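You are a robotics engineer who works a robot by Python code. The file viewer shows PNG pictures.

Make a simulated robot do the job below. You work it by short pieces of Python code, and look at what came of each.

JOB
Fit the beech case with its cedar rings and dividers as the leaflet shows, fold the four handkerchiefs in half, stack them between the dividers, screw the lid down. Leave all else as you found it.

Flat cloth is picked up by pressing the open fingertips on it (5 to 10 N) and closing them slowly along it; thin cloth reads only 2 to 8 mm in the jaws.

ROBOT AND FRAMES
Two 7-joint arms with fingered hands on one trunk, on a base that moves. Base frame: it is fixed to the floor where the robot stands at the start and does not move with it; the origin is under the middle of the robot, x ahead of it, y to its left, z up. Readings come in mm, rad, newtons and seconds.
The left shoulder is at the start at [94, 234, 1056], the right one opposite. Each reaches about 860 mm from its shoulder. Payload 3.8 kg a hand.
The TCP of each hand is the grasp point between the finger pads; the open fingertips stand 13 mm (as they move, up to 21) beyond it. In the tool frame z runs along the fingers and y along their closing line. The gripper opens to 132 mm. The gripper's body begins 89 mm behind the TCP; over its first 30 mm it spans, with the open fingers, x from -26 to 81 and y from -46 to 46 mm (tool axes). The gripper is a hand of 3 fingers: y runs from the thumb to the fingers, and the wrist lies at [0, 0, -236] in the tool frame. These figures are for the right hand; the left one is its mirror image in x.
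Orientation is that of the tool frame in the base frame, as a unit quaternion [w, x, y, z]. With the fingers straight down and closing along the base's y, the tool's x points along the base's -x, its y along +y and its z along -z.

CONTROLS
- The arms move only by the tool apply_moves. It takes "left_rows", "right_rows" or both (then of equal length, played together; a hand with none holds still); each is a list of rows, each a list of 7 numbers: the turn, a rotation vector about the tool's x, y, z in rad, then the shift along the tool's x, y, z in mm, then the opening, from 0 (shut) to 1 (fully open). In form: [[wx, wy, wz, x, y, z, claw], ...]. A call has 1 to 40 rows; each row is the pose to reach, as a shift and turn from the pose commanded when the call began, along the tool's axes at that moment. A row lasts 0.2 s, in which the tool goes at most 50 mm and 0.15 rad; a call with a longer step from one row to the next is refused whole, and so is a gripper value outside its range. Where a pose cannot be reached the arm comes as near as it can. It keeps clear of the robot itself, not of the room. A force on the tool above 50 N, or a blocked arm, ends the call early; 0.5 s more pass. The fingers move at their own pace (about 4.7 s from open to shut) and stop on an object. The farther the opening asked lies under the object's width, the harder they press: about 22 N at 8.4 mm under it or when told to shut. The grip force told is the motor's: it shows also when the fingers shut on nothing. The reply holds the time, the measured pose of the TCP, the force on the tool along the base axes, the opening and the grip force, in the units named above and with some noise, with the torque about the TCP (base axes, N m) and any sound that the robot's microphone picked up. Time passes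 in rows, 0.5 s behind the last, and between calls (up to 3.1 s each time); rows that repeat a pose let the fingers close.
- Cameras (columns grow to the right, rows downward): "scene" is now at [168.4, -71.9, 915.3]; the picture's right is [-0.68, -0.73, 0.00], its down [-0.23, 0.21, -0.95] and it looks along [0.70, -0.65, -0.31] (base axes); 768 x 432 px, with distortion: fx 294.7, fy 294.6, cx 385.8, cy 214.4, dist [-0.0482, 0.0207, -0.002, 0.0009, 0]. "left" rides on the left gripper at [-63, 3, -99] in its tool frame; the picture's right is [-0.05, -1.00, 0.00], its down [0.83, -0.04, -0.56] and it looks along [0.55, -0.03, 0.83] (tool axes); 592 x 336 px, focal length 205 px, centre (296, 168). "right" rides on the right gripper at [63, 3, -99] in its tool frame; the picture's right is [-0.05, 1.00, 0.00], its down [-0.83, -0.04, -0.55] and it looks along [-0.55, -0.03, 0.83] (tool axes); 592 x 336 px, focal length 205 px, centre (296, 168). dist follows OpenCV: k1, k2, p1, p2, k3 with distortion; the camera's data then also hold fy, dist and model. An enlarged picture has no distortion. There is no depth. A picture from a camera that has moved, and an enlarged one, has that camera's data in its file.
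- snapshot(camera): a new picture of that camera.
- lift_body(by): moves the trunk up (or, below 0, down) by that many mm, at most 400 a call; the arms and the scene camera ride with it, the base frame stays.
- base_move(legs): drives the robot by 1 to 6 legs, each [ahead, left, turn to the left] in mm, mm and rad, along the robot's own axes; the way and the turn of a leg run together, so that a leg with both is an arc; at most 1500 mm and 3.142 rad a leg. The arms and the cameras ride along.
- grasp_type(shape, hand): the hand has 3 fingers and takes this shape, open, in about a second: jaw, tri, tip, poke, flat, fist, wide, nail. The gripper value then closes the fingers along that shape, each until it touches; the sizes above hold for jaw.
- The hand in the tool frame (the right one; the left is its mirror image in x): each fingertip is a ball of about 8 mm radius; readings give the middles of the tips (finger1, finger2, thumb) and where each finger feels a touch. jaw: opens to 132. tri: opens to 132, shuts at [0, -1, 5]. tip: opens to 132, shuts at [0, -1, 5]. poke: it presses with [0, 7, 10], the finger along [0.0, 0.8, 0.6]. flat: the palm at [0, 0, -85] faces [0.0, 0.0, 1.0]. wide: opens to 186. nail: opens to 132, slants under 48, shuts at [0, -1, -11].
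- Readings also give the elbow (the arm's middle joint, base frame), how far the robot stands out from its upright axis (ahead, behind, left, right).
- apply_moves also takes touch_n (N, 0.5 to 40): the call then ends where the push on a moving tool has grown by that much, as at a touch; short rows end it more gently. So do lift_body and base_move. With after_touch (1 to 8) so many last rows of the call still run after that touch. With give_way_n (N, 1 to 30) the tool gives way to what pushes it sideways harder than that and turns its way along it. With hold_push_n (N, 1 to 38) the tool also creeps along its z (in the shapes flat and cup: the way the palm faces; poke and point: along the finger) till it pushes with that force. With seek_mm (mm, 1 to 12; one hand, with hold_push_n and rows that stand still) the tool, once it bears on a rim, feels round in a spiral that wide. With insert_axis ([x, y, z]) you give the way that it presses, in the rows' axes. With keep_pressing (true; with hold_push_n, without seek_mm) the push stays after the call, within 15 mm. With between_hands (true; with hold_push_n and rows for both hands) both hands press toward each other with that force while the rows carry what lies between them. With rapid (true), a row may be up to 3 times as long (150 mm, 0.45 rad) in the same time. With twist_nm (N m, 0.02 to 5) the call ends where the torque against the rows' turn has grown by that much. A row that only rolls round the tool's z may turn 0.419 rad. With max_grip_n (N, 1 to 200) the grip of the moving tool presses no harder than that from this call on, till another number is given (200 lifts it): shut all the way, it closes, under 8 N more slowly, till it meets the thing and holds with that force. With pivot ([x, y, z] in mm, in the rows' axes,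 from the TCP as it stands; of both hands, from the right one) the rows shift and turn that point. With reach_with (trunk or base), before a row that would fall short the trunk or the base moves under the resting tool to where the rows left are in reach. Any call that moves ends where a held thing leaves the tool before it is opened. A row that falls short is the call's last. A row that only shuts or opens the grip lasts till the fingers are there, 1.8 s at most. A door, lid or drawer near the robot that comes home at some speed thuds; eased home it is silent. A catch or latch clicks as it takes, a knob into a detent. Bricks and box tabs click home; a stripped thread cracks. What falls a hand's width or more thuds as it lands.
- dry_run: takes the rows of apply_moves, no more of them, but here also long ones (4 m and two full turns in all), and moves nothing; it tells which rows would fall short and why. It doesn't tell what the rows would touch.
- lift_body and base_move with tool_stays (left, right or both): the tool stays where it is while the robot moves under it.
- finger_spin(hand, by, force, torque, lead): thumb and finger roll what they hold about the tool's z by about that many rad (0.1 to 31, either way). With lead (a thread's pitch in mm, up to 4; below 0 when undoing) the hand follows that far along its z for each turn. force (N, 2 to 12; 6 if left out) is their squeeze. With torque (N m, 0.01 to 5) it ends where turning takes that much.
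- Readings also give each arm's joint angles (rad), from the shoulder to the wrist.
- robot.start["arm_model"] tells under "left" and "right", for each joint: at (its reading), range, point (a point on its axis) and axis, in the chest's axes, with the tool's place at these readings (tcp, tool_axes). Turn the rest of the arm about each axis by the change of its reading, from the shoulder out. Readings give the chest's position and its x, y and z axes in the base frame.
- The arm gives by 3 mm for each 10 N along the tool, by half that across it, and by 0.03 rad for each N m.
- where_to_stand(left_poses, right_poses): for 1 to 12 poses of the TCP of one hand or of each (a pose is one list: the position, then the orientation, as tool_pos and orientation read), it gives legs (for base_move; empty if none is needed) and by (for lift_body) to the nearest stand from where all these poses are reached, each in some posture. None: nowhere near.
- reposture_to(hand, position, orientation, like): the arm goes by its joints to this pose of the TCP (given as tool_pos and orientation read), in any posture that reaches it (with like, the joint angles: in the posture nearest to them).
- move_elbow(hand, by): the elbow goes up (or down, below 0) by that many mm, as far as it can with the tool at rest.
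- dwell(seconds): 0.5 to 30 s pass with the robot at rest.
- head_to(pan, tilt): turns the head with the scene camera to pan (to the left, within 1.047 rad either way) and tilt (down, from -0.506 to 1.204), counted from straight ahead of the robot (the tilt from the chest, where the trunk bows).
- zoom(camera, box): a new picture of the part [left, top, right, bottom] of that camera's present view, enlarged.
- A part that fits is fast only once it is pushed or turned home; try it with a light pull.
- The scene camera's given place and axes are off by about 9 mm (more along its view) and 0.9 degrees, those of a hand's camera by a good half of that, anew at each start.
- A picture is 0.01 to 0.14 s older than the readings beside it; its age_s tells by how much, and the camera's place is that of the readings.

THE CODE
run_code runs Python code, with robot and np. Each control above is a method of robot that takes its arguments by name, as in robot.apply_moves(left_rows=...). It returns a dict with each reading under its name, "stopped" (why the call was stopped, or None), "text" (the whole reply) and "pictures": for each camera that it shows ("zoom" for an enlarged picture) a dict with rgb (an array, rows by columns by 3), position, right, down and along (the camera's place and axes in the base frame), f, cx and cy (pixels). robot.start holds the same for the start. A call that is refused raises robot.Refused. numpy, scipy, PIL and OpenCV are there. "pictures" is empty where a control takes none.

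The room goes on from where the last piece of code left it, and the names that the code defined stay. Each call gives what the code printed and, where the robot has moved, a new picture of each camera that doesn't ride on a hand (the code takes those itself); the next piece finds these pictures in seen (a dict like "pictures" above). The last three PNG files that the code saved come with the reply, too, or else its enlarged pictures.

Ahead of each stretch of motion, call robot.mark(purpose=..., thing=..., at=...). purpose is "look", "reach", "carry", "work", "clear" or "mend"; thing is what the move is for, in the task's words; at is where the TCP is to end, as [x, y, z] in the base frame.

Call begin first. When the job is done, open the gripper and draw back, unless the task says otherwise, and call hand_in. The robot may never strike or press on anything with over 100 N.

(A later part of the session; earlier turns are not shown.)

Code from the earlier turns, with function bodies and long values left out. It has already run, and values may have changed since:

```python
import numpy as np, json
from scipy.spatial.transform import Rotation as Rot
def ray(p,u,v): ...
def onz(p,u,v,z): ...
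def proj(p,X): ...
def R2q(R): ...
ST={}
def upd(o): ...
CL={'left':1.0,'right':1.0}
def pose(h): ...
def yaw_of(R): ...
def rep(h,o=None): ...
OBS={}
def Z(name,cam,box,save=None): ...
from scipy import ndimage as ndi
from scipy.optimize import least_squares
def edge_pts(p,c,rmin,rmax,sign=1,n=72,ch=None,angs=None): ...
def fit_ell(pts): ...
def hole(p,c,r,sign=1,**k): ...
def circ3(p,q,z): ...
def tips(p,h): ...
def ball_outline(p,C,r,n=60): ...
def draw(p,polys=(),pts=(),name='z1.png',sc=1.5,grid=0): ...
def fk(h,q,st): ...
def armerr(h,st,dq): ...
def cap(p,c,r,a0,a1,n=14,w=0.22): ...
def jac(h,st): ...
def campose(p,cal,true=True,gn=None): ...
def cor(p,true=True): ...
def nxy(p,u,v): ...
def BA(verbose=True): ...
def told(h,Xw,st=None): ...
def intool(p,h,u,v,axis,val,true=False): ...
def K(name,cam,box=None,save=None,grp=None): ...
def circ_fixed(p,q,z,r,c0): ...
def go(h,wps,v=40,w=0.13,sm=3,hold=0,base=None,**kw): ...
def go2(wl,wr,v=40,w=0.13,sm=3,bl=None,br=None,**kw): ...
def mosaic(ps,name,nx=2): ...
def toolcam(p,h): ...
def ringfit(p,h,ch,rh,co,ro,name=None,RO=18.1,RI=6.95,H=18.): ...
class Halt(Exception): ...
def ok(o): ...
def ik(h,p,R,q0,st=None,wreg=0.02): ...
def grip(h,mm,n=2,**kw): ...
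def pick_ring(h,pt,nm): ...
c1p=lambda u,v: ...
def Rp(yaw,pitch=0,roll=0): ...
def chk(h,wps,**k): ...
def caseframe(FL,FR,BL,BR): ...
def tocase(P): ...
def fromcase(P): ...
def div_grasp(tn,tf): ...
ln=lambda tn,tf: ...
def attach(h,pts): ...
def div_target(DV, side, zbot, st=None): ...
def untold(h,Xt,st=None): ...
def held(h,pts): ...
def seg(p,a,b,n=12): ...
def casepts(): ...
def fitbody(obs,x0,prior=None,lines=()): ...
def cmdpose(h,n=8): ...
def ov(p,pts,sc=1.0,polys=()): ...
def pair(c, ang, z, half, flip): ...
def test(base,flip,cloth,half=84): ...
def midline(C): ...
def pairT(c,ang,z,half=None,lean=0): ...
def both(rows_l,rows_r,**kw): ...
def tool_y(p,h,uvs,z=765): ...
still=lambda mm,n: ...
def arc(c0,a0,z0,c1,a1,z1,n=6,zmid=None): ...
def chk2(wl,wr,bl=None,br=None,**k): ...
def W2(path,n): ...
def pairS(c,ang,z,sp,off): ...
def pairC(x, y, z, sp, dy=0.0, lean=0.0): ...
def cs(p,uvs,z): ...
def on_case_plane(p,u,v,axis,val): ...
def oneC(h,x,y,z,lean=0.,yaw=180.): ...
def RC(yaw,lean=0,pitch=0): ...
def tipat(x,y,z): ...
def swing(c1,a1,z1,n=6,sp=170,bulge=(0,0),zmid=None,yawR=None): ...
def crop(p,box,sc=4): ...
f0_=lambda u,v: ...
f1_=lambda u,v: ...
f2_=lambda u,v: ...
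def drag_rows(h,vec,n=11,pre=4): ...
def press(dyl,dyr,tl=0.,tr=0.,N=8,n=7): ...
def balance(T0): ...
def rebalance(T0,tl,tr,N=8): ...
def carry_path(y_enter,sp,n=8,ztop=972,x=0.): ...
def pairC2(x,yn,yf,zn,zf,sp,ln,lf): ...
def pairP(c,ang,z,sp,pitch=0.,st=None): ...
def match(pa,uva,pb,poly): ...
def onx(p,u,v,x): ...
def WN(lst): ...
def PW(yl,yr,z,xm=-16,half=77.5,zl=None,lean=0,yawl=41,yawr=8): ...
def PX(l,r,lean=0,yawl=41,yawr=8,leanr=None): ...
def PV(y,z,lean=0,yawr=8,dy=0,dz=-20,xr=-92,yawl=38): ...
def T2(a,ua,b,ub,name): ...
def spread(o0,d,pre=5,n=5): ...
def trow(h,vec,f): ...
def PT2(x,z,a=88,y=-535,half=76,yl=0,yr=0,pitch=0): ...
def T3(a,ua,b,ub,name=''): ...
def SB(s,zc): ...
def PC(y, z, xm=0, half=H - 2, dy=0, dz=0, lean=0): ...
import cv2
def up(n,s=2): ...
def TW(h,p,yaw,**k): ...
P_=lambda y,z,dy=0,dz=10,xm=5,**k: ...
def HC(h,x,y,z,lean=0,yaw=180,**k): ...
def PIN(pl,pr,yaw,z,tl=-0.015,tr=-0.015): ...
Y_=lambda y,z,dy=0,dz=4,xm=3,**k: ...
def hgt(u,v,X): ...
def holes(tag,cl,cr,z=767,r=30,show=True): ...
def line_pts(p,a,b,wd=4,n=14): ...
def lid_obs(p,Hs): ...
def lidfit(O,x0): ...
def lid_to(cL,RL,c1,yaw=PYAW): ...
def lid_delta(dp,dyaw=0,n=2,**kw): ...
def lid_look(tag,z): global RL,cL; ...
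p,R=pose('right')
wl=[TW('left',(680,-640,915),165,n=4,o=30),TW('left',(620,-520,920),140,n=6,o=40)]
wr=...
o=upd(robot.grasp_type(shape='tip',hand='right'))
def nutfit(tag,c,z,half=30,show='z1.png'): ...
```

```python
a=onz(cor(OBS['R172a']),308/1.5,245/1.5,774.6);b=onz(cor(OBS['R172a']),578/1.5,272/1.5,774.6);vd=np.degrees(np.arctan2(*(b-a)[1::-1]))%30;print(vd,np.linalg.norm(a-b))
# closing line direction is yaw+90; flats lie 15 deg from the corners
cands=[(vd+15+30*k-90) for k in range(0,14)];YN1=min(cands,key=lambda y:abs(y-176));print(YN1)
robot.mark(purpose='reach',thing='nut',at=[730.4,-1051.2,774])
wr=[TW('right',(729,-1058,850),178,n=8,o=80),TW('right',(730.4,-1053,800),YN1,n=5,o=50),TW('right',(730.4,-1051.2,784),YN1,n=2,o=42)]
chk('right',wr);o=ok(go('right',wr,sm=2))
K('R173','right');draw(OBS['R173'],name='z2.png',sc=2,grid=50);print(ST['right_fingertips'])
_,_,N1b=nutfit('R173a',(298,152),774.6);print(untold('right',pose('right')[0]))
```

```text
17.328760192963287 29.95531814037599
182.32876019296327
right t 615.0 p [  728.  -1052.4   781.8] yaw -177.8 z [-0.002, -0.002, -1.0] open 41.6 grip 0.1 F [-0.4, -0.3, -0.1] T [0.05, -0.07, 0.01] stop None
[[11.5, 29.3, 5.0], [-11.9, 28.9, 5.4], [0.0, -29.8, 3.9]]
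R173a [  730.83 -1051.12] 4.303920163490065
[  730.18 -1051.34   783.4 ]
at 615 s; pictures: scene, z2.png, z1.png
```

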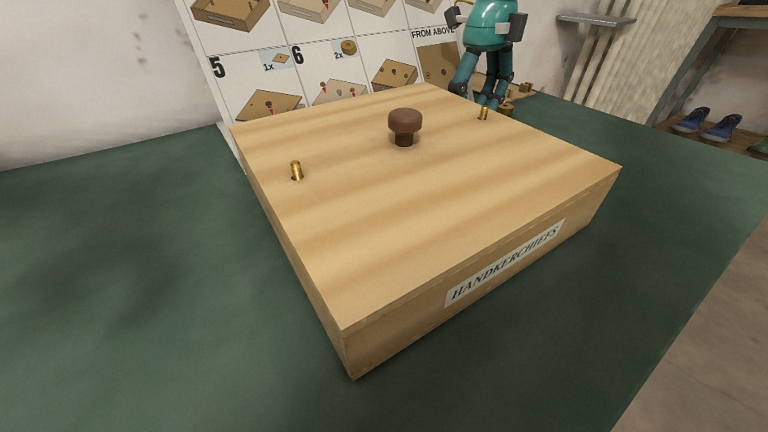

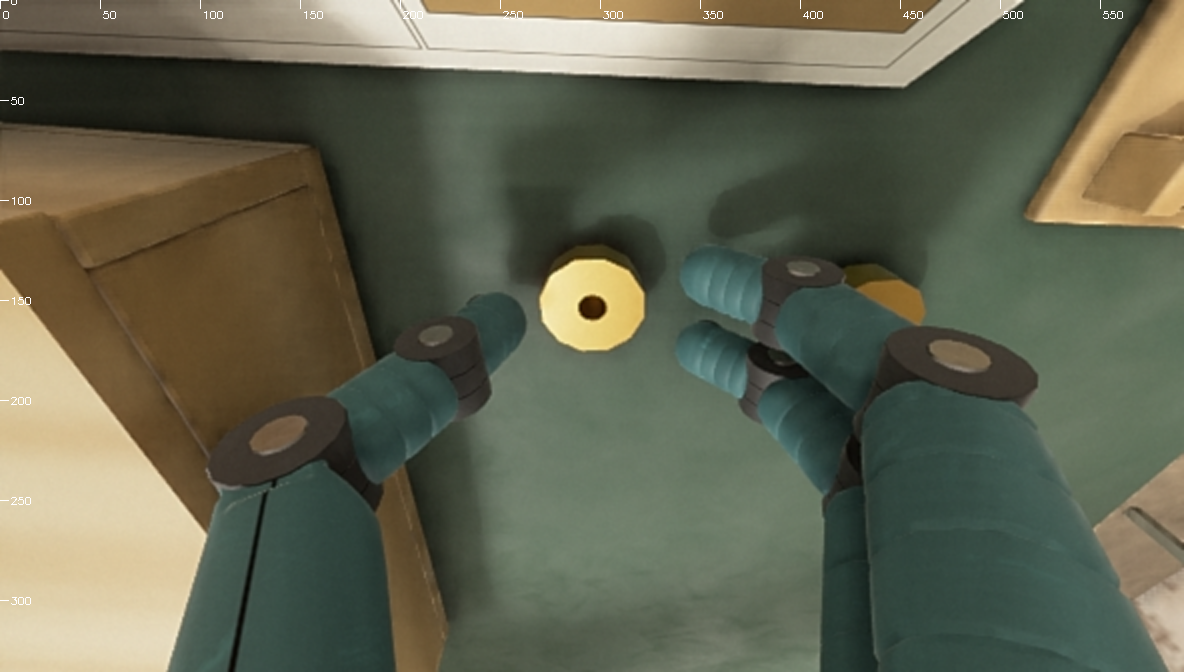

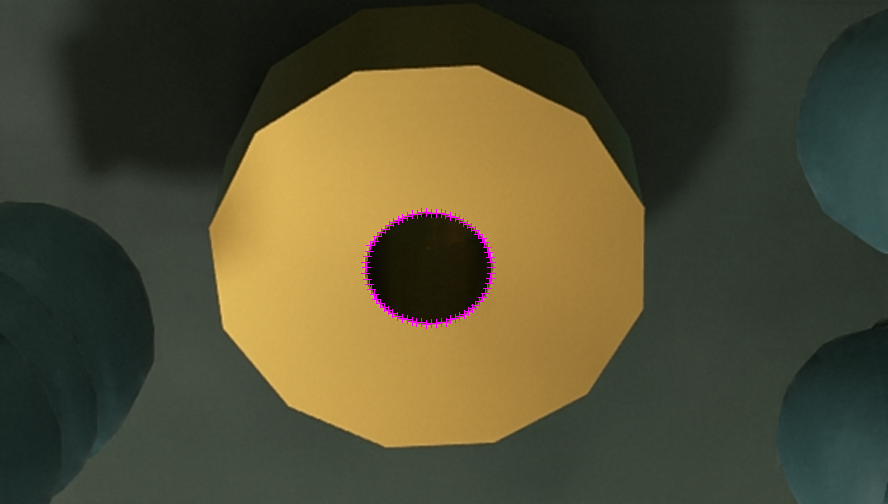

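```python
p,R=pose('right')
o=ok(go('right',[dict(p=p+[0.5,0.2,-8.4],R=R,n=2,o=36)],sm=1))
o=ok(grip('right',0,2,max_grip_n=12));print(ST['right_fingertips'],ST.get('right_touch'))
K('R174','right');pN0,qN0,cN0=nutfit('R174a',(299,160),774.6);print(untold('right',pose('right')[0]))
robot.mark(purpose='carry',thing='nut',at=[634.5,-938,895])
wr=[TW('right',(730,-1052,800),YN1,n=2),TW('right',(715,-1030,880),181,n=3),TW('right',(634.5,-938.5,897),177,n=5)]
chk('right',wr);o=ok(go('right',wr,sm=3))
K('R175','right');draw(OBS['R175'],name='z2.png',sc=2,grid=50);K('S175','scene',[440,40,540,140],save='z3.png')
```

```text
right t 616.1 p [  728.7 -1051.7   773.4] yaw -177.8 z [-0.002, -0.0, -1.0] open 34.6 grip 0.1 F [-0.8, -0.1, -0.2] T [0.02, -0.14, -0.01] stop None
right t 617.4 p [  728.8 -1051.9   773.7] yaw -177.8 z [-0.002, -0.0, -1.0] open 19.2 grip 12.2 F [-0.6, 0.0, -0.2] T [0.0, -0.11, 0.0] stop None
    {'left_mean force': [0.39, -0.54, -0.38], 'right_mean force': [-0.53, -0.09, -0.02], 'right_touch': [[7.8, 14.7, 5.3], [-7.5, 13.3, 5.6], [-0.7, -11.8, 4.0]]}
[[10.8, 17.4, 4.8], [-11.3, 17.9, 5.7], [-0.2, -20.0, 3.7]] [[7.8, 14.7, 5.3], [-7.5, 13.3, 5.6], [-0.7, -11.8, 4.0]]
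R174a [  730.44 -1054.85] 4.3355870875051865
[  731.01 -1050.83   775.29]
right t 620.5 p [ 632.4 -939.7  895.3] yaw 177.1 z [0.004, 0.004, -1.0] open 19.2 grip 11.8 F [-0.4, -0.2, -0.6] T [0.04, -0.07, 0.0] stop None
    {'right_touch': [[6.8, 13.8, 5.3], [-8.4, 13.1, 4.4], [-0.5, -12.3, 4.3]]}
at 620 s; pictures: scene, z1.png, z2.png, z3.png
```

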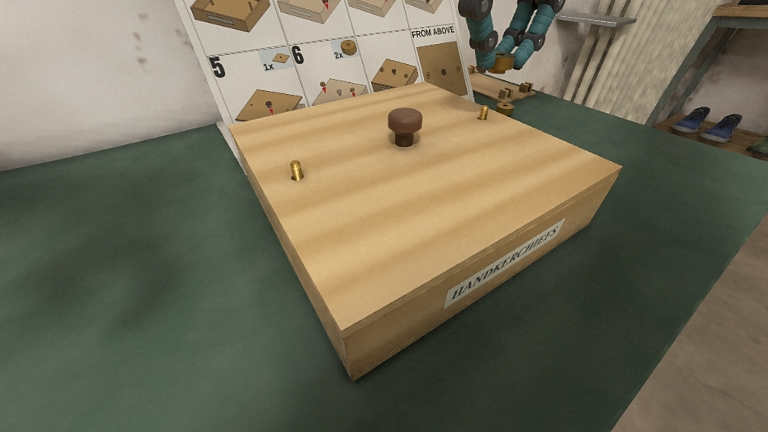

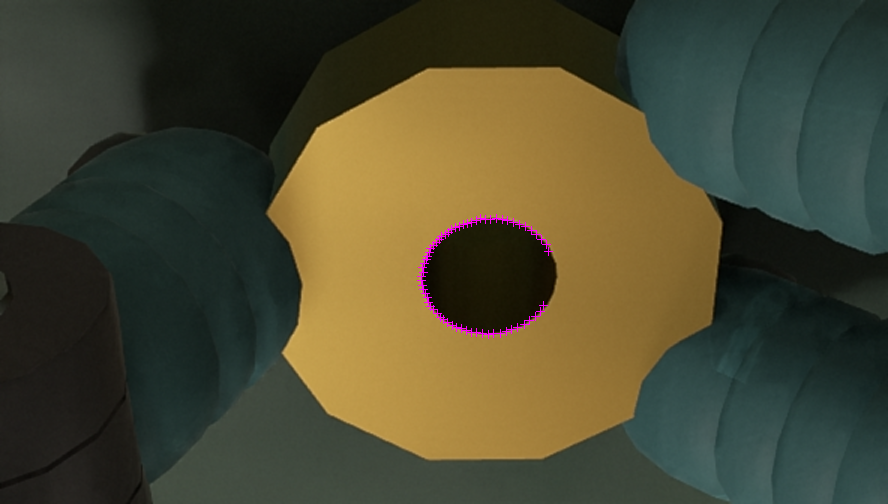

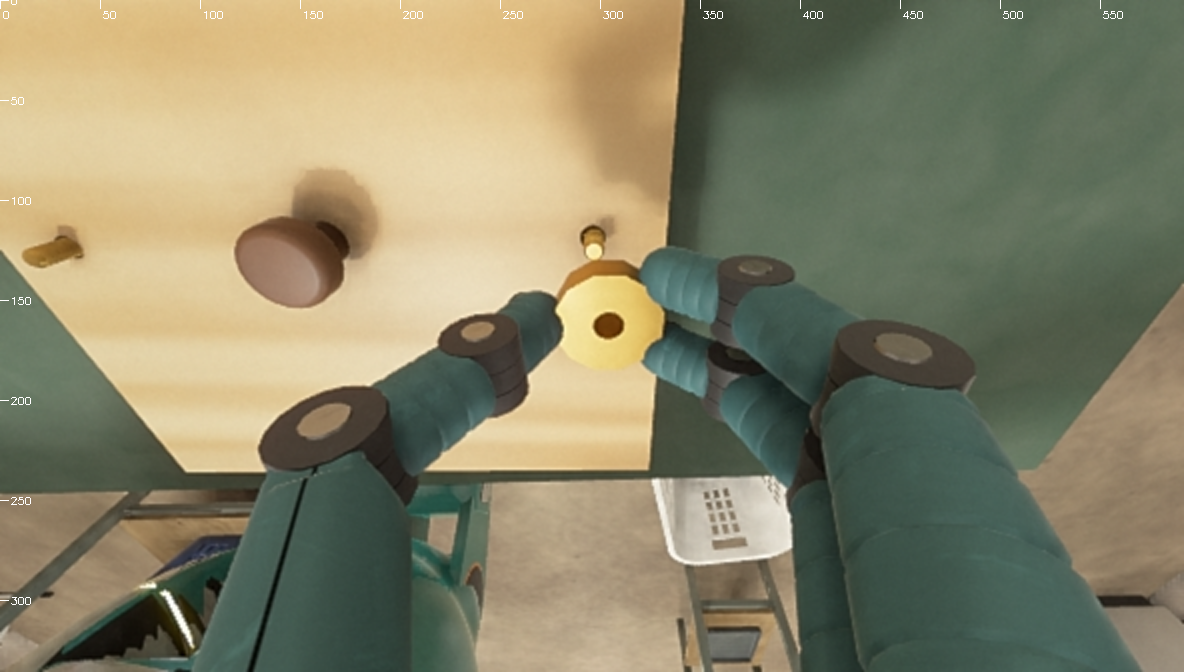

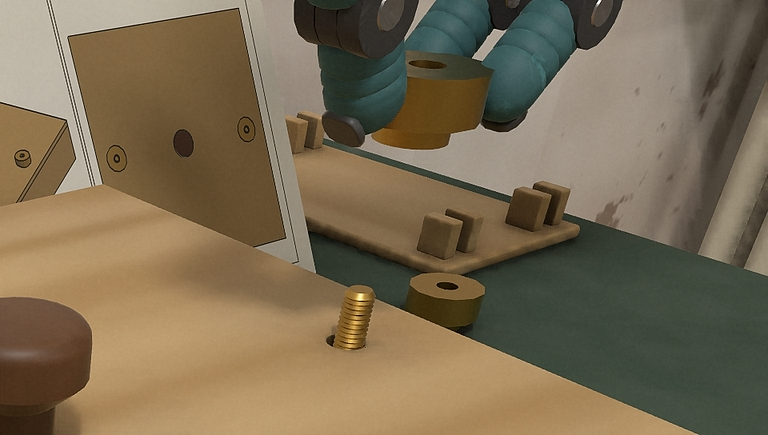

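```python
pN1,qN1,_=nutfit('R175a',(299,160),896,show='/tmp/a.png')
K('R175p','right',[270,100,326,140],grp='R175');draw(OBS['R175p'],name='z2.png',sc=1.5,grid=50)
A_=cv2.resize(OBS['R174a']['rgb'],None,fx=1.5,fy=1.5,interpolation=cv2.INTER_CUBIC);B_=cv2.resize(OBS['R175a']['rgb'],None,fx=1.5,fy=1.5,interpolation=cv2.INTER_CUBIC)
mosaic([A_,B_],'z1.png',nx=1)
print(fit_ell(qN0)[:2],fit_ell(qN1)[:2])
```

```text
R175a [ 633.14 -943.3 ] 4.363312695365591
(array([325.7 , 183.67]), (76.36754608154297, 89.48247528076172)) (array([325.37, 183.61]), (76.98645782470703, 89.40509796142578))
at 620 s; pictures: a.png, z2.png, z1.png
```

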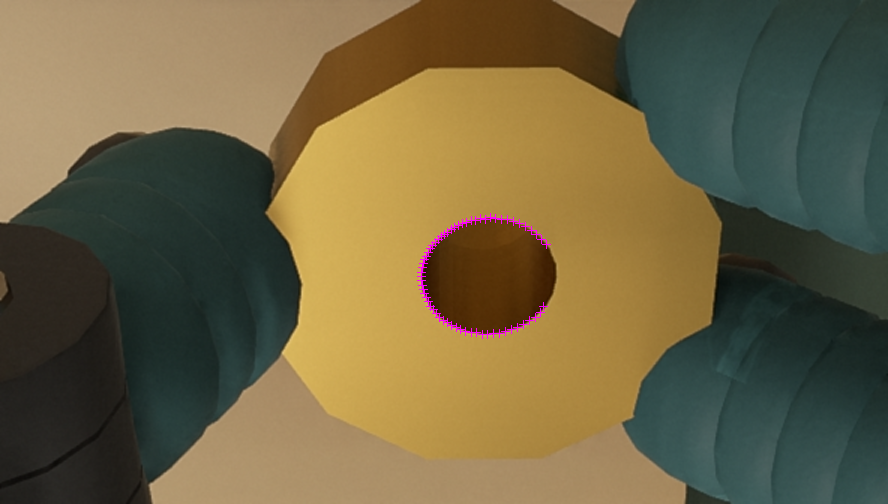

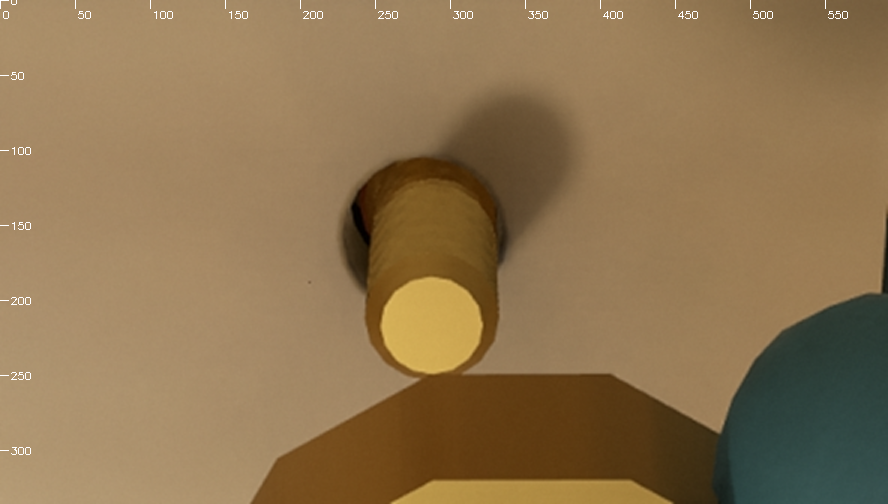

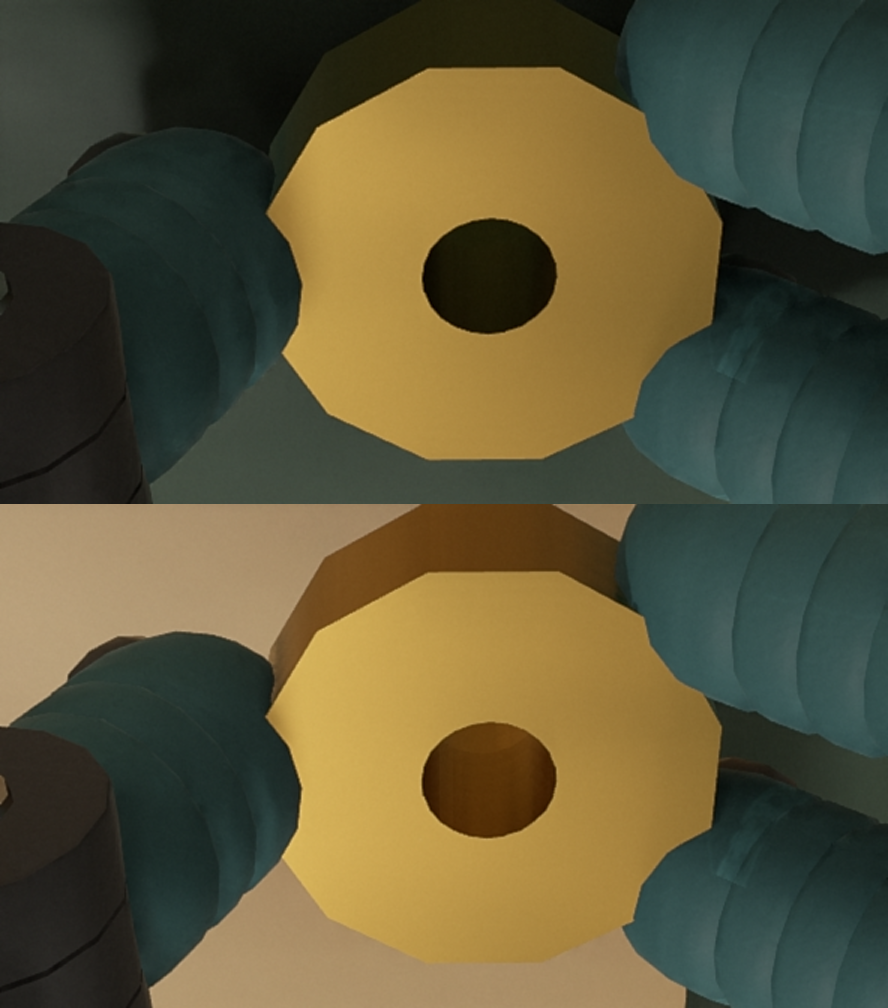

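```python
V=np.array([(428,69),(559,68),(721,223),(713,324),(543,458),(427,458),(328,413),(266,213),(317,127)])/1.5;ks=np.array([0,1,3,4,6,7,8,10,11])
def nutpose(p,V,ks,x0):
    q=cor(p)
    def f(x):
        R=Rot.from_rotvec([x[3],x[4],0]).as_matrix();r=[]
        for (u,v),k in zip(V,ks):
            a=x[5]-k*np.pi/6;r+=list(proj(q,x[:3]+R@np.array([15*np.cos(a),15*np.sin(a),0]))-np.array([u,v]))
        return np.array(r)
    s=least_squares(f,x0,x_scale=[1,1,1,.05,.05,.05]);print('nut top',s.x[:3],'tilt',np.degrees(s.x[3:5]),'rms',np.sqrt(np.mean(s.fun**2)));return s.x
x=nutpose(OBS['R175a'],V,ks,[633,-943,896,0,0,0.2])
PT=onz(cor(OBS['R175p']),288,216.5,844.4);print('post',PT,'tcp',untold('right',pose('right')[0]))
T3(OBS['R175p'],(288,216.5),OBS['S175'],(359,290),'post by two cams');T3(OBS['R175a'],(325.9,184.1),OBS['S175'],(427,65),'nut top by two cams')
```

```text
nut top [ 633.53 -943.37  896.36] tilt [-0.14  1.3 ] rms 1.9208871630964255
post [ 634.62 -939.05  844.4 ] tcp [ 634.05 -939.09  896.69]
post by two cams [ 635.81 -938.37  844.9 ] [1.2, 1.2]
nut top by two cams [ 634.69 -942.91  897.16] [0.8, 0.8]
at 620 s; pictures: none, as the robot has not moved
```

```python
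robot.mark(purpose='carry',thing='nut',at=[633.6,-935.3,858])
p,R=pose('right');pN=p.copy()
o=ok(go('right',[dict(p=p+[1.15,4.2,-20],R=R,n=2),dict(p=p+[1.15,4.2,-35],R=R,n=2)],sm=2))
print(pose('right')[0]-pN)
K('R176','right');K('S176','scene',[455,70,535,135],save='z3.png');_,_,c=nutfit('R176a',(299,160),896.36+pose('right')[0][2]-pN[2]);print('nut-post',c-PT[:2])
```

```text
right t 621.9 p [ 633.7 -935.7  860.3] yaw 177.1 z [0.002, 0.004, -1.0] open 19.2 grip 11.8 F [-0.6, -0.1, -0.5] T [0.03, -0.1, 0.0] stop None
    {'right_touch': [[7.5, 14.5, 6.0], [-8.1, 12.6, 4.7], [0.2, -12.1, 4.3]]}
[  1.3   4.  -35. ]
R176a [ 634.89 -939.17] 4.3359794426593785
nut-post [ 0.28 -0.12]
at 622 s; pictures: scene, z3.png, z1.png
```

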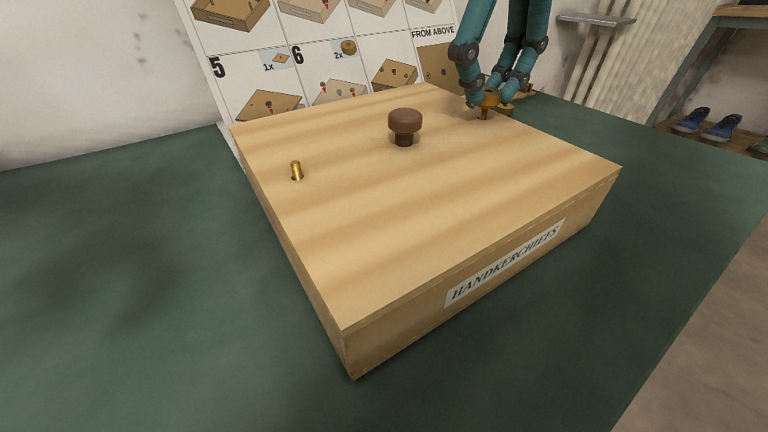

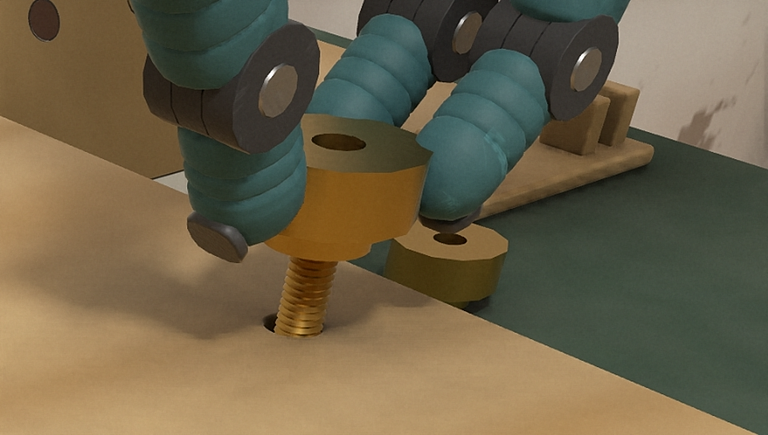

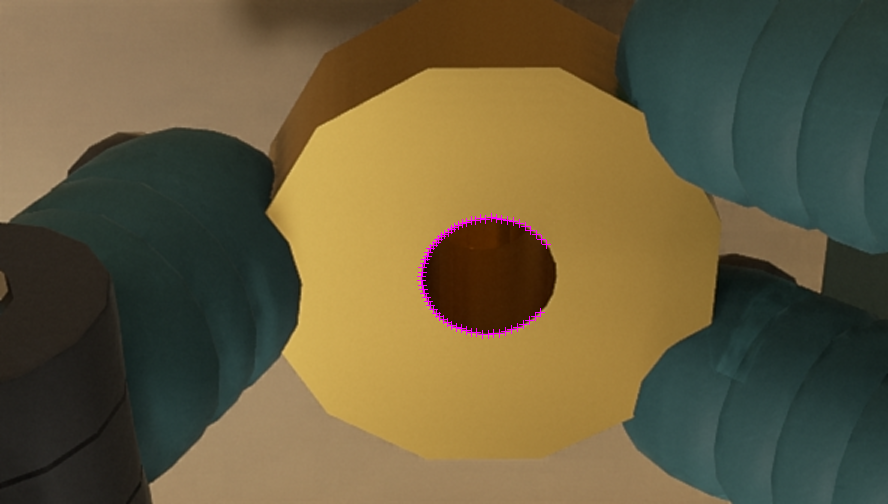

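```python
robot.mark(purpose='work',thing='nut',at=[633.7,-935.7,856])
z0=pose('right')[0][2]
o=upd(robot.apply_moves(right_rows=[[0,0,0,0,0,0,0]]*6,hold_push_n=3));rep('right',o);print(pose('right')[0][2]-z0, ST["right joints allow a turn about the tool's z of"])
K('R177','right');K('S177','scene',[455,70,535,135],save='z3.png');_,_,c=nutfit('R177a',(299,160),896.36+pose('right')[0][2]-pN[2]);print('nut-post',c-PT[:2])
```

```text
right t 623.4 p [ 633.5 -935.6  853.9] yaw 177.1 z [0.002, 0.004, -1.0] open 19.2 grip 11.8 F [-0.3, 0.0, -0.4] T [0.0, -0.05, 0.01] stop None
    {'left_mean force': [0.29, -0.59, -0.4], 'right_mean force': [-0.32, -0.02, -0.63], 'right_touch': [[6.9, 13.7, 5.1], [-8.2, 12.4, 5.6], [-0.3, -11.9, 3.7]]}
-6.399999999999977 [3.491, -2.269]
R177a [ 634.85 -939.06] 4.3081669619563305
nut-post [ 0.24 -0.01]
at 623 s; pictures: scene, z3.png, z1.png
```

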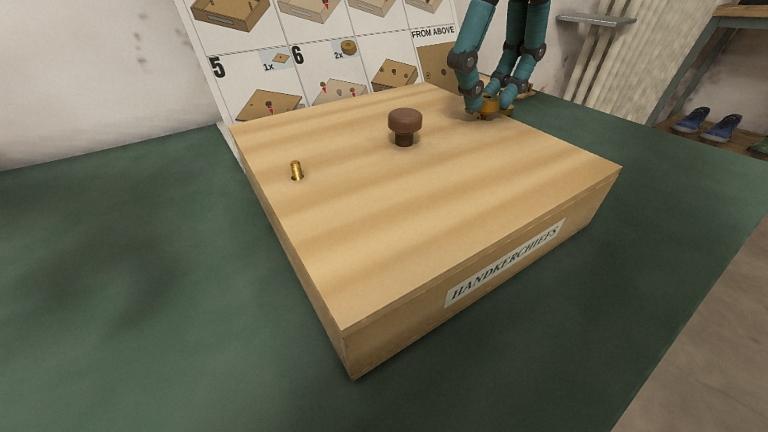

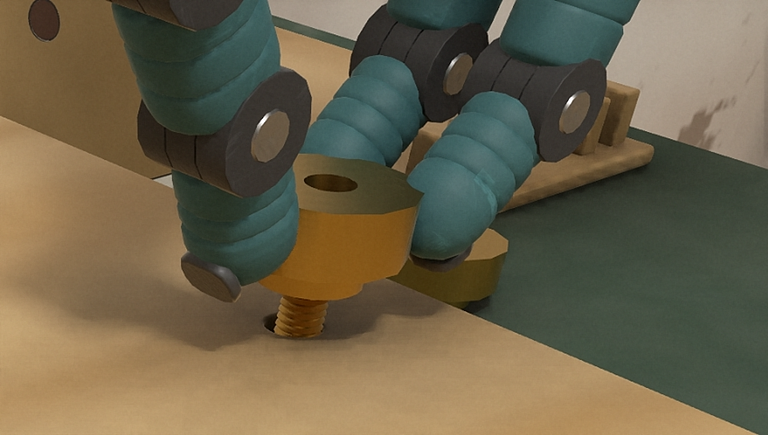

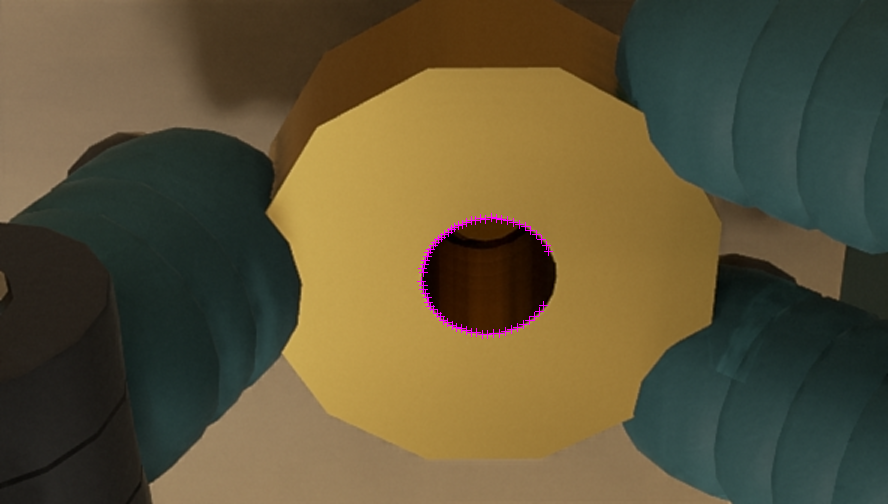

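```python
z0=pose('right')[0][2]
o=upd(robot.apply_moves(right_rows=[[0,0,0,0,0,0,0]]*5,hold_push_n=3));rep('right',o);print(pose('right')[0][2]-z0, ST["right joints allow a turn about the tool's z of"])
K('R178','right');K('S178','scene',[455,70,535,135],save='z3.png');_,_,c=nutfit('R178a',(299,160),896.36+pose('right')[0][2]-pN[2]);print('nut-post',c-PT[:2],'nut top z',896.36+pose('right')[0][2]-pN[2])
```

```text
right t 624.8 p [ 633.4 -935.8  849.2] yaw 177.1 z [0.004, 0.002, -1.0] open 19.2 grip 12.5 F [-1.1, -0.4, 2.4] T [-0.05, -0.05, 0.0] stop None
    {'left_mean force': [0.3, -0.58, -0.39], 'right_mean force': [-0.52, -0.13, -0.25], 'right_touch': [[6.8, 13.7, 5.0], [-7.0, 13.5, 5.4], [0.0, -12.3, 4.4]]}
-4.699999999999932 [3.491, -2.269]
R178a [ 633.8 -937.7] 3.1692990380408452
nut-post [-0.81  1.35] nut top z 850.26
at 625 s; pictures: scene, z3.png, z1.png
```

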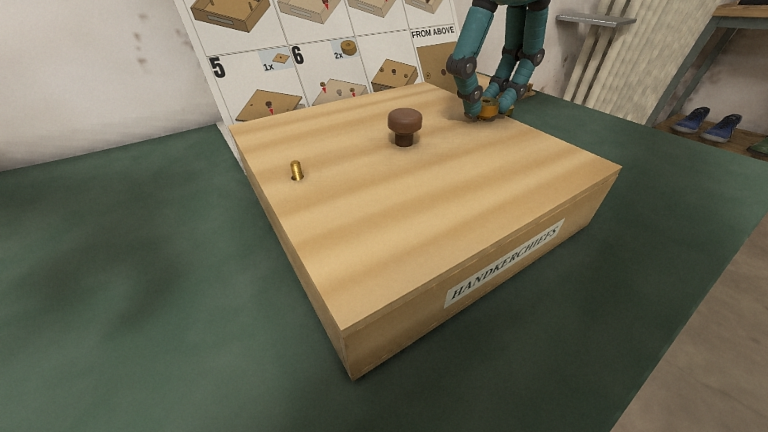

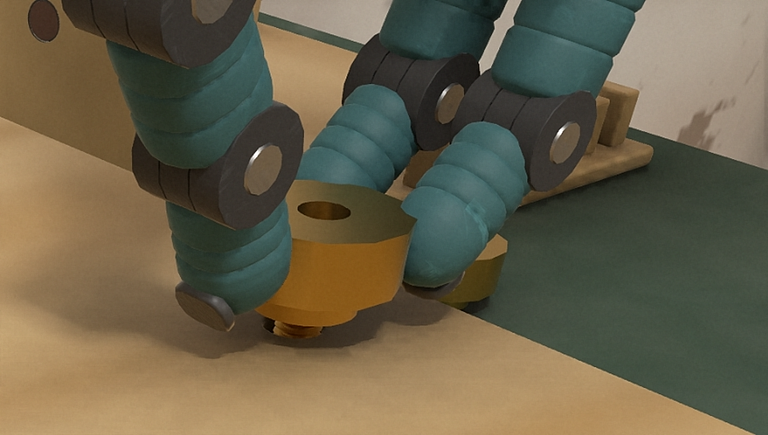

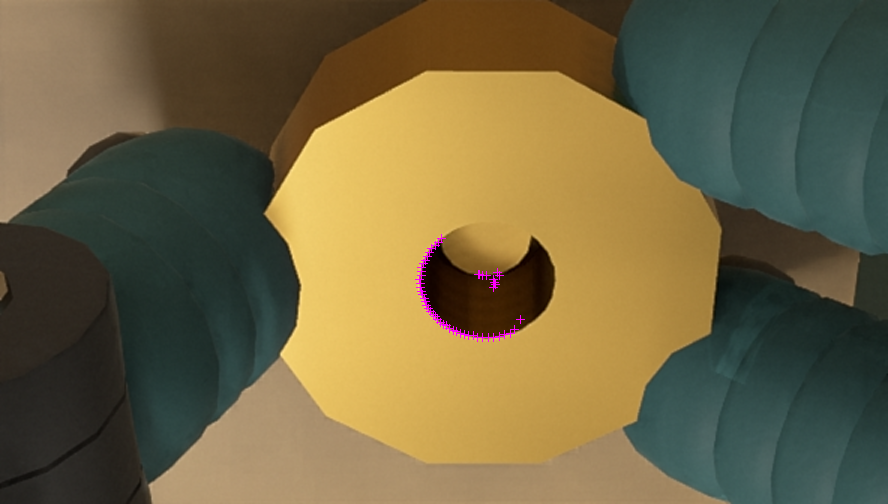

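```python
robot.mark(purpose='work',thing='nut',at=[633.4,-935.8,844])
o=upd(robot.finger_spin(hand='right',by=31,lead=1.25,torque=0.25));rep('right',o);print(o['text'][:300])
K('R179','right');K('S179','scene',[455,70,535,135],save='z3.png');K('R179a','right',[257,130,341,190],grp='R179',save='z1.png')
```

```text
right t 698.2 p [ 630.2 -941.5  844.3] yaw 78.6 z [0.009, -0.005, -1.0] open 24.1 grip 0.0 F [1.2, -0.2, 0.5] T [0.0, -0.07, 0.0] stop the twist at the wrist rose to the torque asked for
    {'left_mean force': [0.58, -0.56, -0.54], 'right_mean force': [-0.13, -0.59, 0.36], 'right_touch': [None, None, [-0.5, -16.5, 4.1]], 'fingers rolled': 20.473, 'strokes': 10}
t: 698.2
left_tool_pos: [621.4, -518.4, 920.9]
left_orientation: [0.0, 0.94, -0.341, -0.001]
left_wrist_force: [0.6, -0.6, -0.6]
left_mean force: [0.58, -0.56, -0.54]
left_wrist_torque: [0.07, 0.1, 0.01]
left_opening: 38.1
left_gripper_force: 0.1
left_shape: jaw
left_fingertips: [[-11.7, 27.7, 6.8],
at 698 s; pictures: scene, z3.png, z1.png
```

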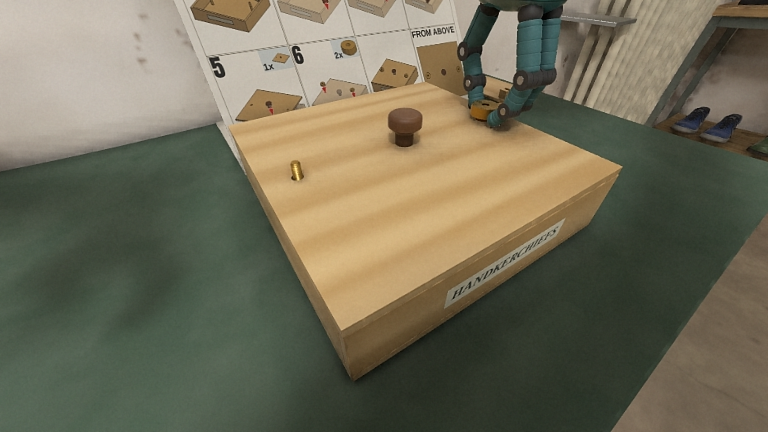

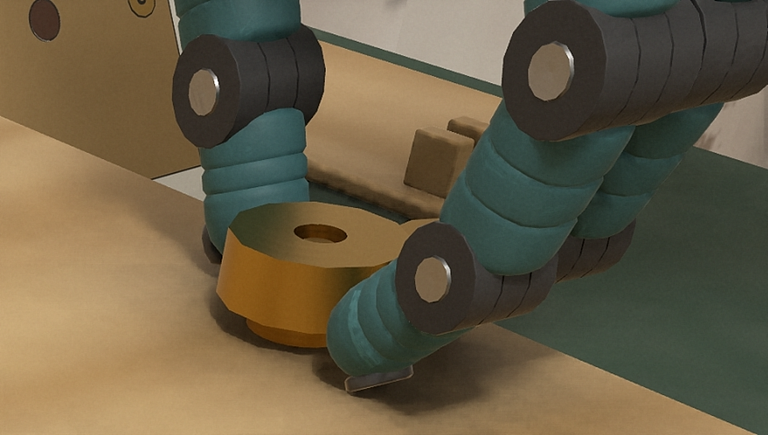

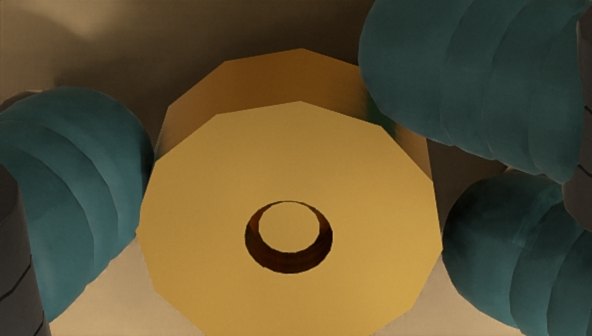

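```python
NT=T3(OBS['R179a'],(289.5,237.5),OBS['S179'],(321,233),'nut top');print('tcp',untold('right',pose('right')[0]),ST["right joints allow a turn about the tool's z of"])
s=cor(OBS['S179']);P0=T3(OBS['R175p'],(288,216.5),OBS['S175'],(359,290),'post tip');P1=T3(OBS['R175a'],(325.9,184.1),OBS['S175'],(427,65),'nut top in air')
# height along the post axis as the scene camera sees it
def zat(p,u,v,X):
    o,d=ray(cor(p),u,v);t=((X[:2]-o[:2])@d[:2])/(d[:2]@d[:2]);return (o+d*t)[2]
print('nut top now',zat(OBS['S179'],321,233,P0),'before',zat(OBS['S178'],324,210,P0),'post tip',zat(OBS['S175'],359,290,P0),'lid hole',zat(OBS['S175'],346,341,P0))
u=(P0[:2]-s['position'][:2]);u/=np.linalg.norm(u)
for r in (8,9,10): print('collar front bottom, r',r,zat(OBS['S179'],296,347,np.r_[P0[:2]-u*r,0]),' in air: top',zat(OBS['S176'],339,142,P0),'bottom',zat(OBS['S176'],310,261,np.r_[P0[:2]-u*r,0]))
K('S179b','scene',[468,95,508,128],save='z2.png',grp='S179')
```

```text
nut top [ 634.54 -936.96  846.93] [0.9, 0.9]
tcp [ 631.98 -940.98  845.61] [3.491, -2.269]
post tip [ 635.81 -938.37  844.9 ] [1.2, 1.2]
nut top in air [ 634.69 -942.91  897.16] [0.8, 0.8]
nut top now 846.659104531332 before 850.5971231465742 post tip 844.5491875428677 lid hole 830.7632518887433
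collar front bottom, r 8 829.9623502493483  in air: top 861.4792934227053 bottom 844.7142990981573
collar front bottom, r 9 830.3760889082615  in air: top 861.4792934227053 bottom 845.0838427543375
collar front bottom, r 10 830.7898275671746  in air: top 861.4792934227053 bottom 845.4533864105179
at 698 s; pictures: z2.png
```

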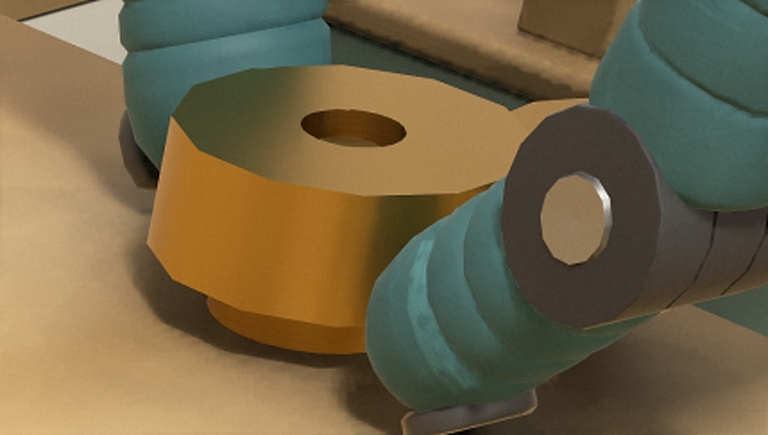

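```python
def nut_tight(tag,uv,z=846.5,tq=0.5,amt=0.8):
    N=onz(cor(OBS[tag]),*uv,z);p,R=pose('right');pt=untold('right',p);off=R.T@(N-pt);print('nut in tool',off)
    want=np.array([-0.4,3.6,0]);d=R@np.array([off[0]-want[0],off[1]-want[1],0]);d[2]=z+0.3-pt[2]
    o=ok(go('right',[dict(p=p+d,R=R,n=2,o=28)],sm=1))
    o=ok(grip('right',0,2,max_grip_n=25));print(ST.get('right_touch'))
    y0=yaw_of(pose('right')[1])
    rows=[[0,0,0.04*(k+1),0,0,0,0] for k in range(int(amt/0.04))]
    o=upd(robot.apply_moves(right_rows=rows,twist_nm=tq,pivot=[-0.4,3.6,0]));rep('right',o);print('turned',y0-yaw_of(pose('right')[1]))
    return o
robot.mark(purpose='work',thing='nut',at=[635,-938,845])
S0=K('S180p','scene',[560,140,640,200])
o=nut_tight('R179a',(289.5,237.5))
K('R180','right');K('R180a','right',[257,130,341,190],grp='R180');K('S180','scene',[455,70,535,135]);K('S180q','scene',[560,140,640,200])
mosaic([OBS['R179a'],OBS['R180a']],'z1.png');mosaic([OBS['S179'],OBS['S180'],OBS['S180p'],OBS['S180q']],'z2.png')
```

```text
nut in tool [-4.04 -1.09 -0.89]
right t 699.3 p [ 633.8 -940.   844.8] yaw 78.6 z [0.005, -0.006, -1.0] open 23.1 grip 0.2 F [-3.0, -3.7, 0.3] T [0.0, -0.11, 0.02] stop None
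    {'right_touch': [[6.2, 9.8, 4.7], [-9.2, 15.3, 5.8], [-0.1, -13.3, 3.1]]}
right t 700.0 p [ 633.8 -940.   844.4] yaw 78.6 z [0.004, -0.007, -1.0] open 21.3 grip 22.1 F [-2.4, -3.5, 0.2] T [-0.04, -0.01, 0.02] stop None
    {'left_mean force': [0.62, -0.49, -0.52], 'right_mean force': [-2.89, -3.74, 0.19], 'right_touch': [[7.7, 9.8, 5.5], [-9.4, 14.9, 5.0], [-0.1, -13.3, 2.9]]}
[[7.7, 9.8, 5.5], [-9.4, 14.9, 5.0], [-0.1, -13.3, 2.9]]
right t 706.7 p [ 629.1 -943.1  844. ] yaw 33.5 z [0.004, -0.001, -1.0] open 17.5 grip 22.1 F [-9.2, -6.4, 0.3] T [0.09, 0.01, 0.44] stop None
    {'right_touch': [[6.5, 7.2, 2.3], [-10.5, 17.5, 6.0], [-0.6, -10.6, 2.4]]}
turned 45.09152181168642
at 707 s; pictures: scene, z1.png, z2.png
```

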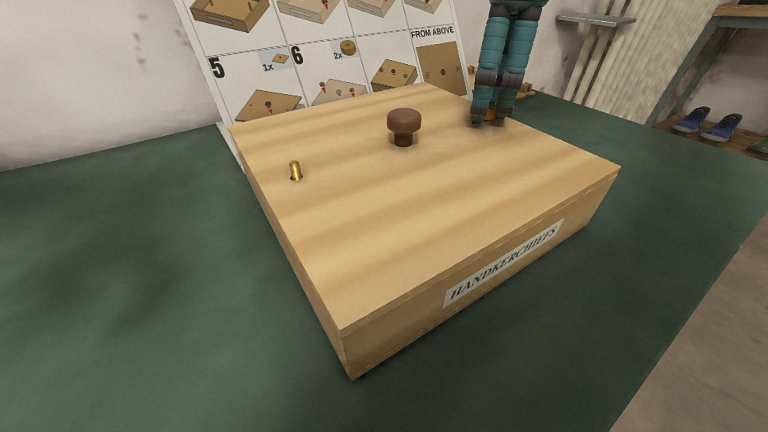

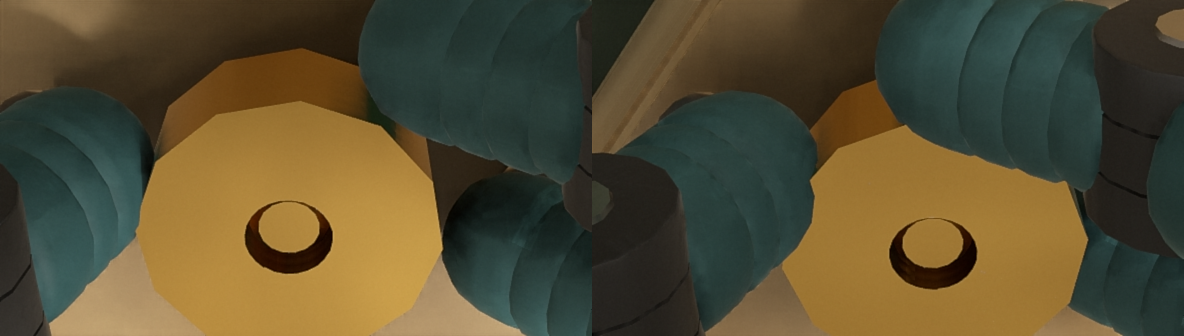

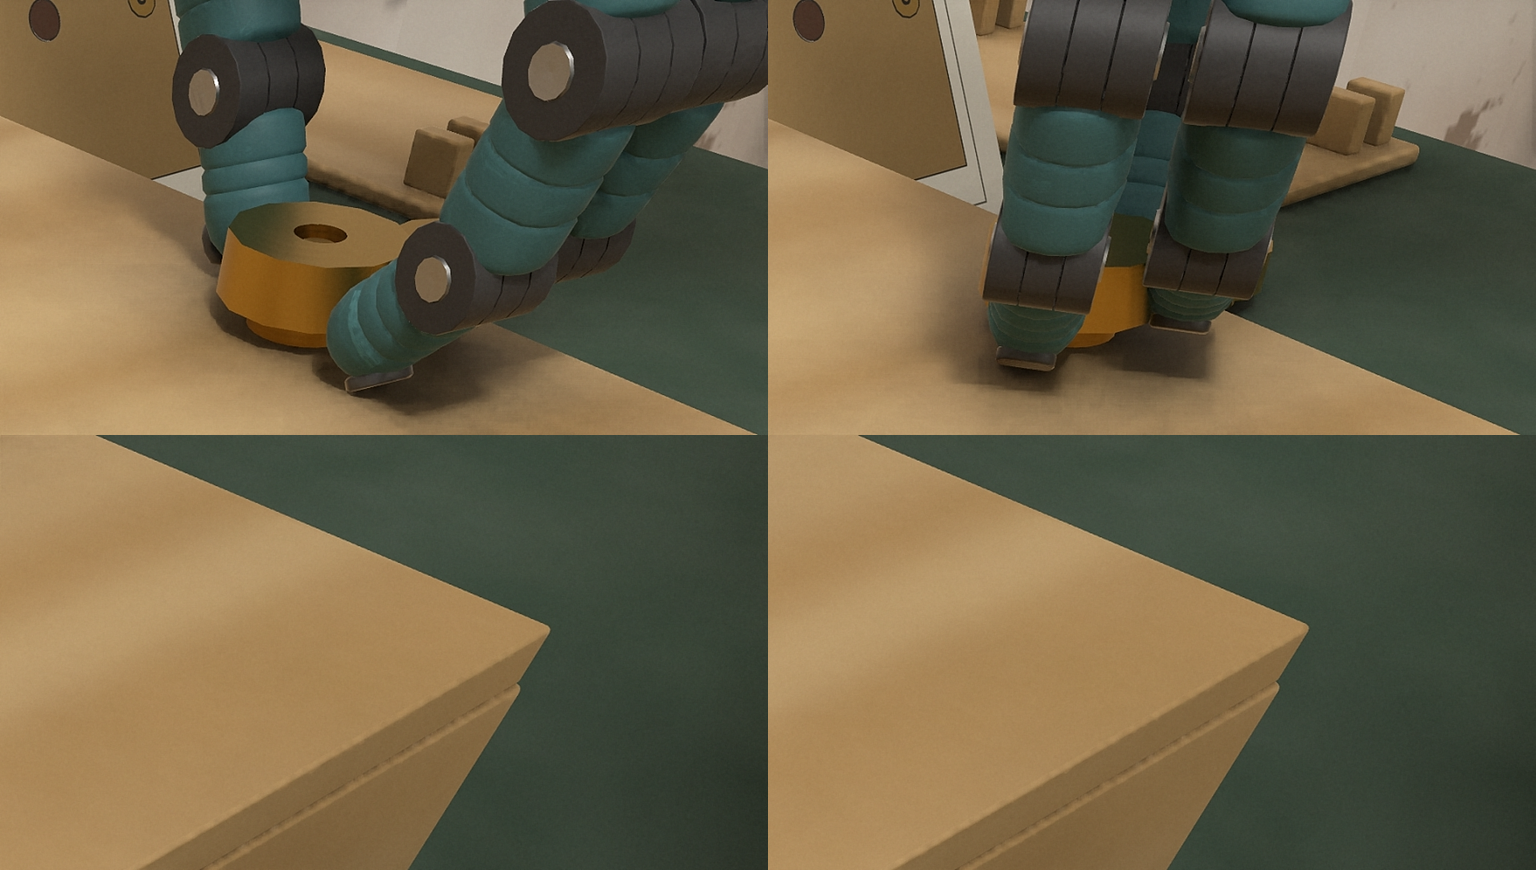

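```python
a=onz(cor(OBS['R172b']),586/1.5,200/1.5,775.5);b=onz(cor(OBS['R172b']),309/1.5,318/1.5,775.5);vd=np.degrees(np.arctan2(*(b-a)[1::-1]))%30
YN2=min([(vd+15+30*k-90) for k in range(0,14)],key=lambda y:abs(y-118));print(vd,YN2,'rack corner',onz(cor(OBS['R172']),429,62,768))
robot.mark(purpose='clear',thing='nut',at=[632,-940,880])
p,R=pose('right')
o=ok(go('right',[dict(p=p+[1.5,2,1],R=R,n=4,o=40)],sm=0,max_grip_n=12))
robot.mark(purpose='reach',thing='nut',at=[723.5,-1131.8,775])
f=np.array([-np.sin(np.radians(YN2)),np.cos(np.radians(YN2))]);G2=np.array([723.5,-1131.8])-3.0*f
wr=[TW('right',(634,-942,880),38,n=2,o=42),TW('right',(700,-1075,875),90,n=7,o=44),TW('right',(*G2,815),YN2,n=4,o=44),TW('right',(*G2,786),YN2,n=2,o=44)]
chk('right',wr);o=ok(go('right',wr,sm=3))
K('R181','right');draw(OBS['R181'],name='z2.png',sc=2,grid=50);_,_,N2b=nutfit('R181a',(302,150),775.5);print(untold('right',pose('right')[0]))
K('S181','scene',[455,70,535,135],save='z3.png')
```

```text
18.052108481224238 123.05210848122425 rack corner [  750.58 -1171.3    768.  ]
right t 709.4 p [ 634.4 -939.   845.9] yaw 32.6 z [0.009, -0.004, -1.0] open 39.9 grip 0.1 F [-0.8, -0.1, 0.1] T [0.01, -0.15, 0.0] stop None
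right t 713.5 p [  723.7 -1130.7   784.6] yaw 122.8 z [0.002, 0.004, -1.0] open 43.4 grip 0.0 F [-0.4, 0.1, 0.2] T [-0.03, -0.07, 0.01] stop None
R181a [  723.99 -1131.  ] 4.270089798475107
[  725.58 -1129.84   785.92]
at 713 s; pictures: scene, z2.png, z1.png, z3.png
```

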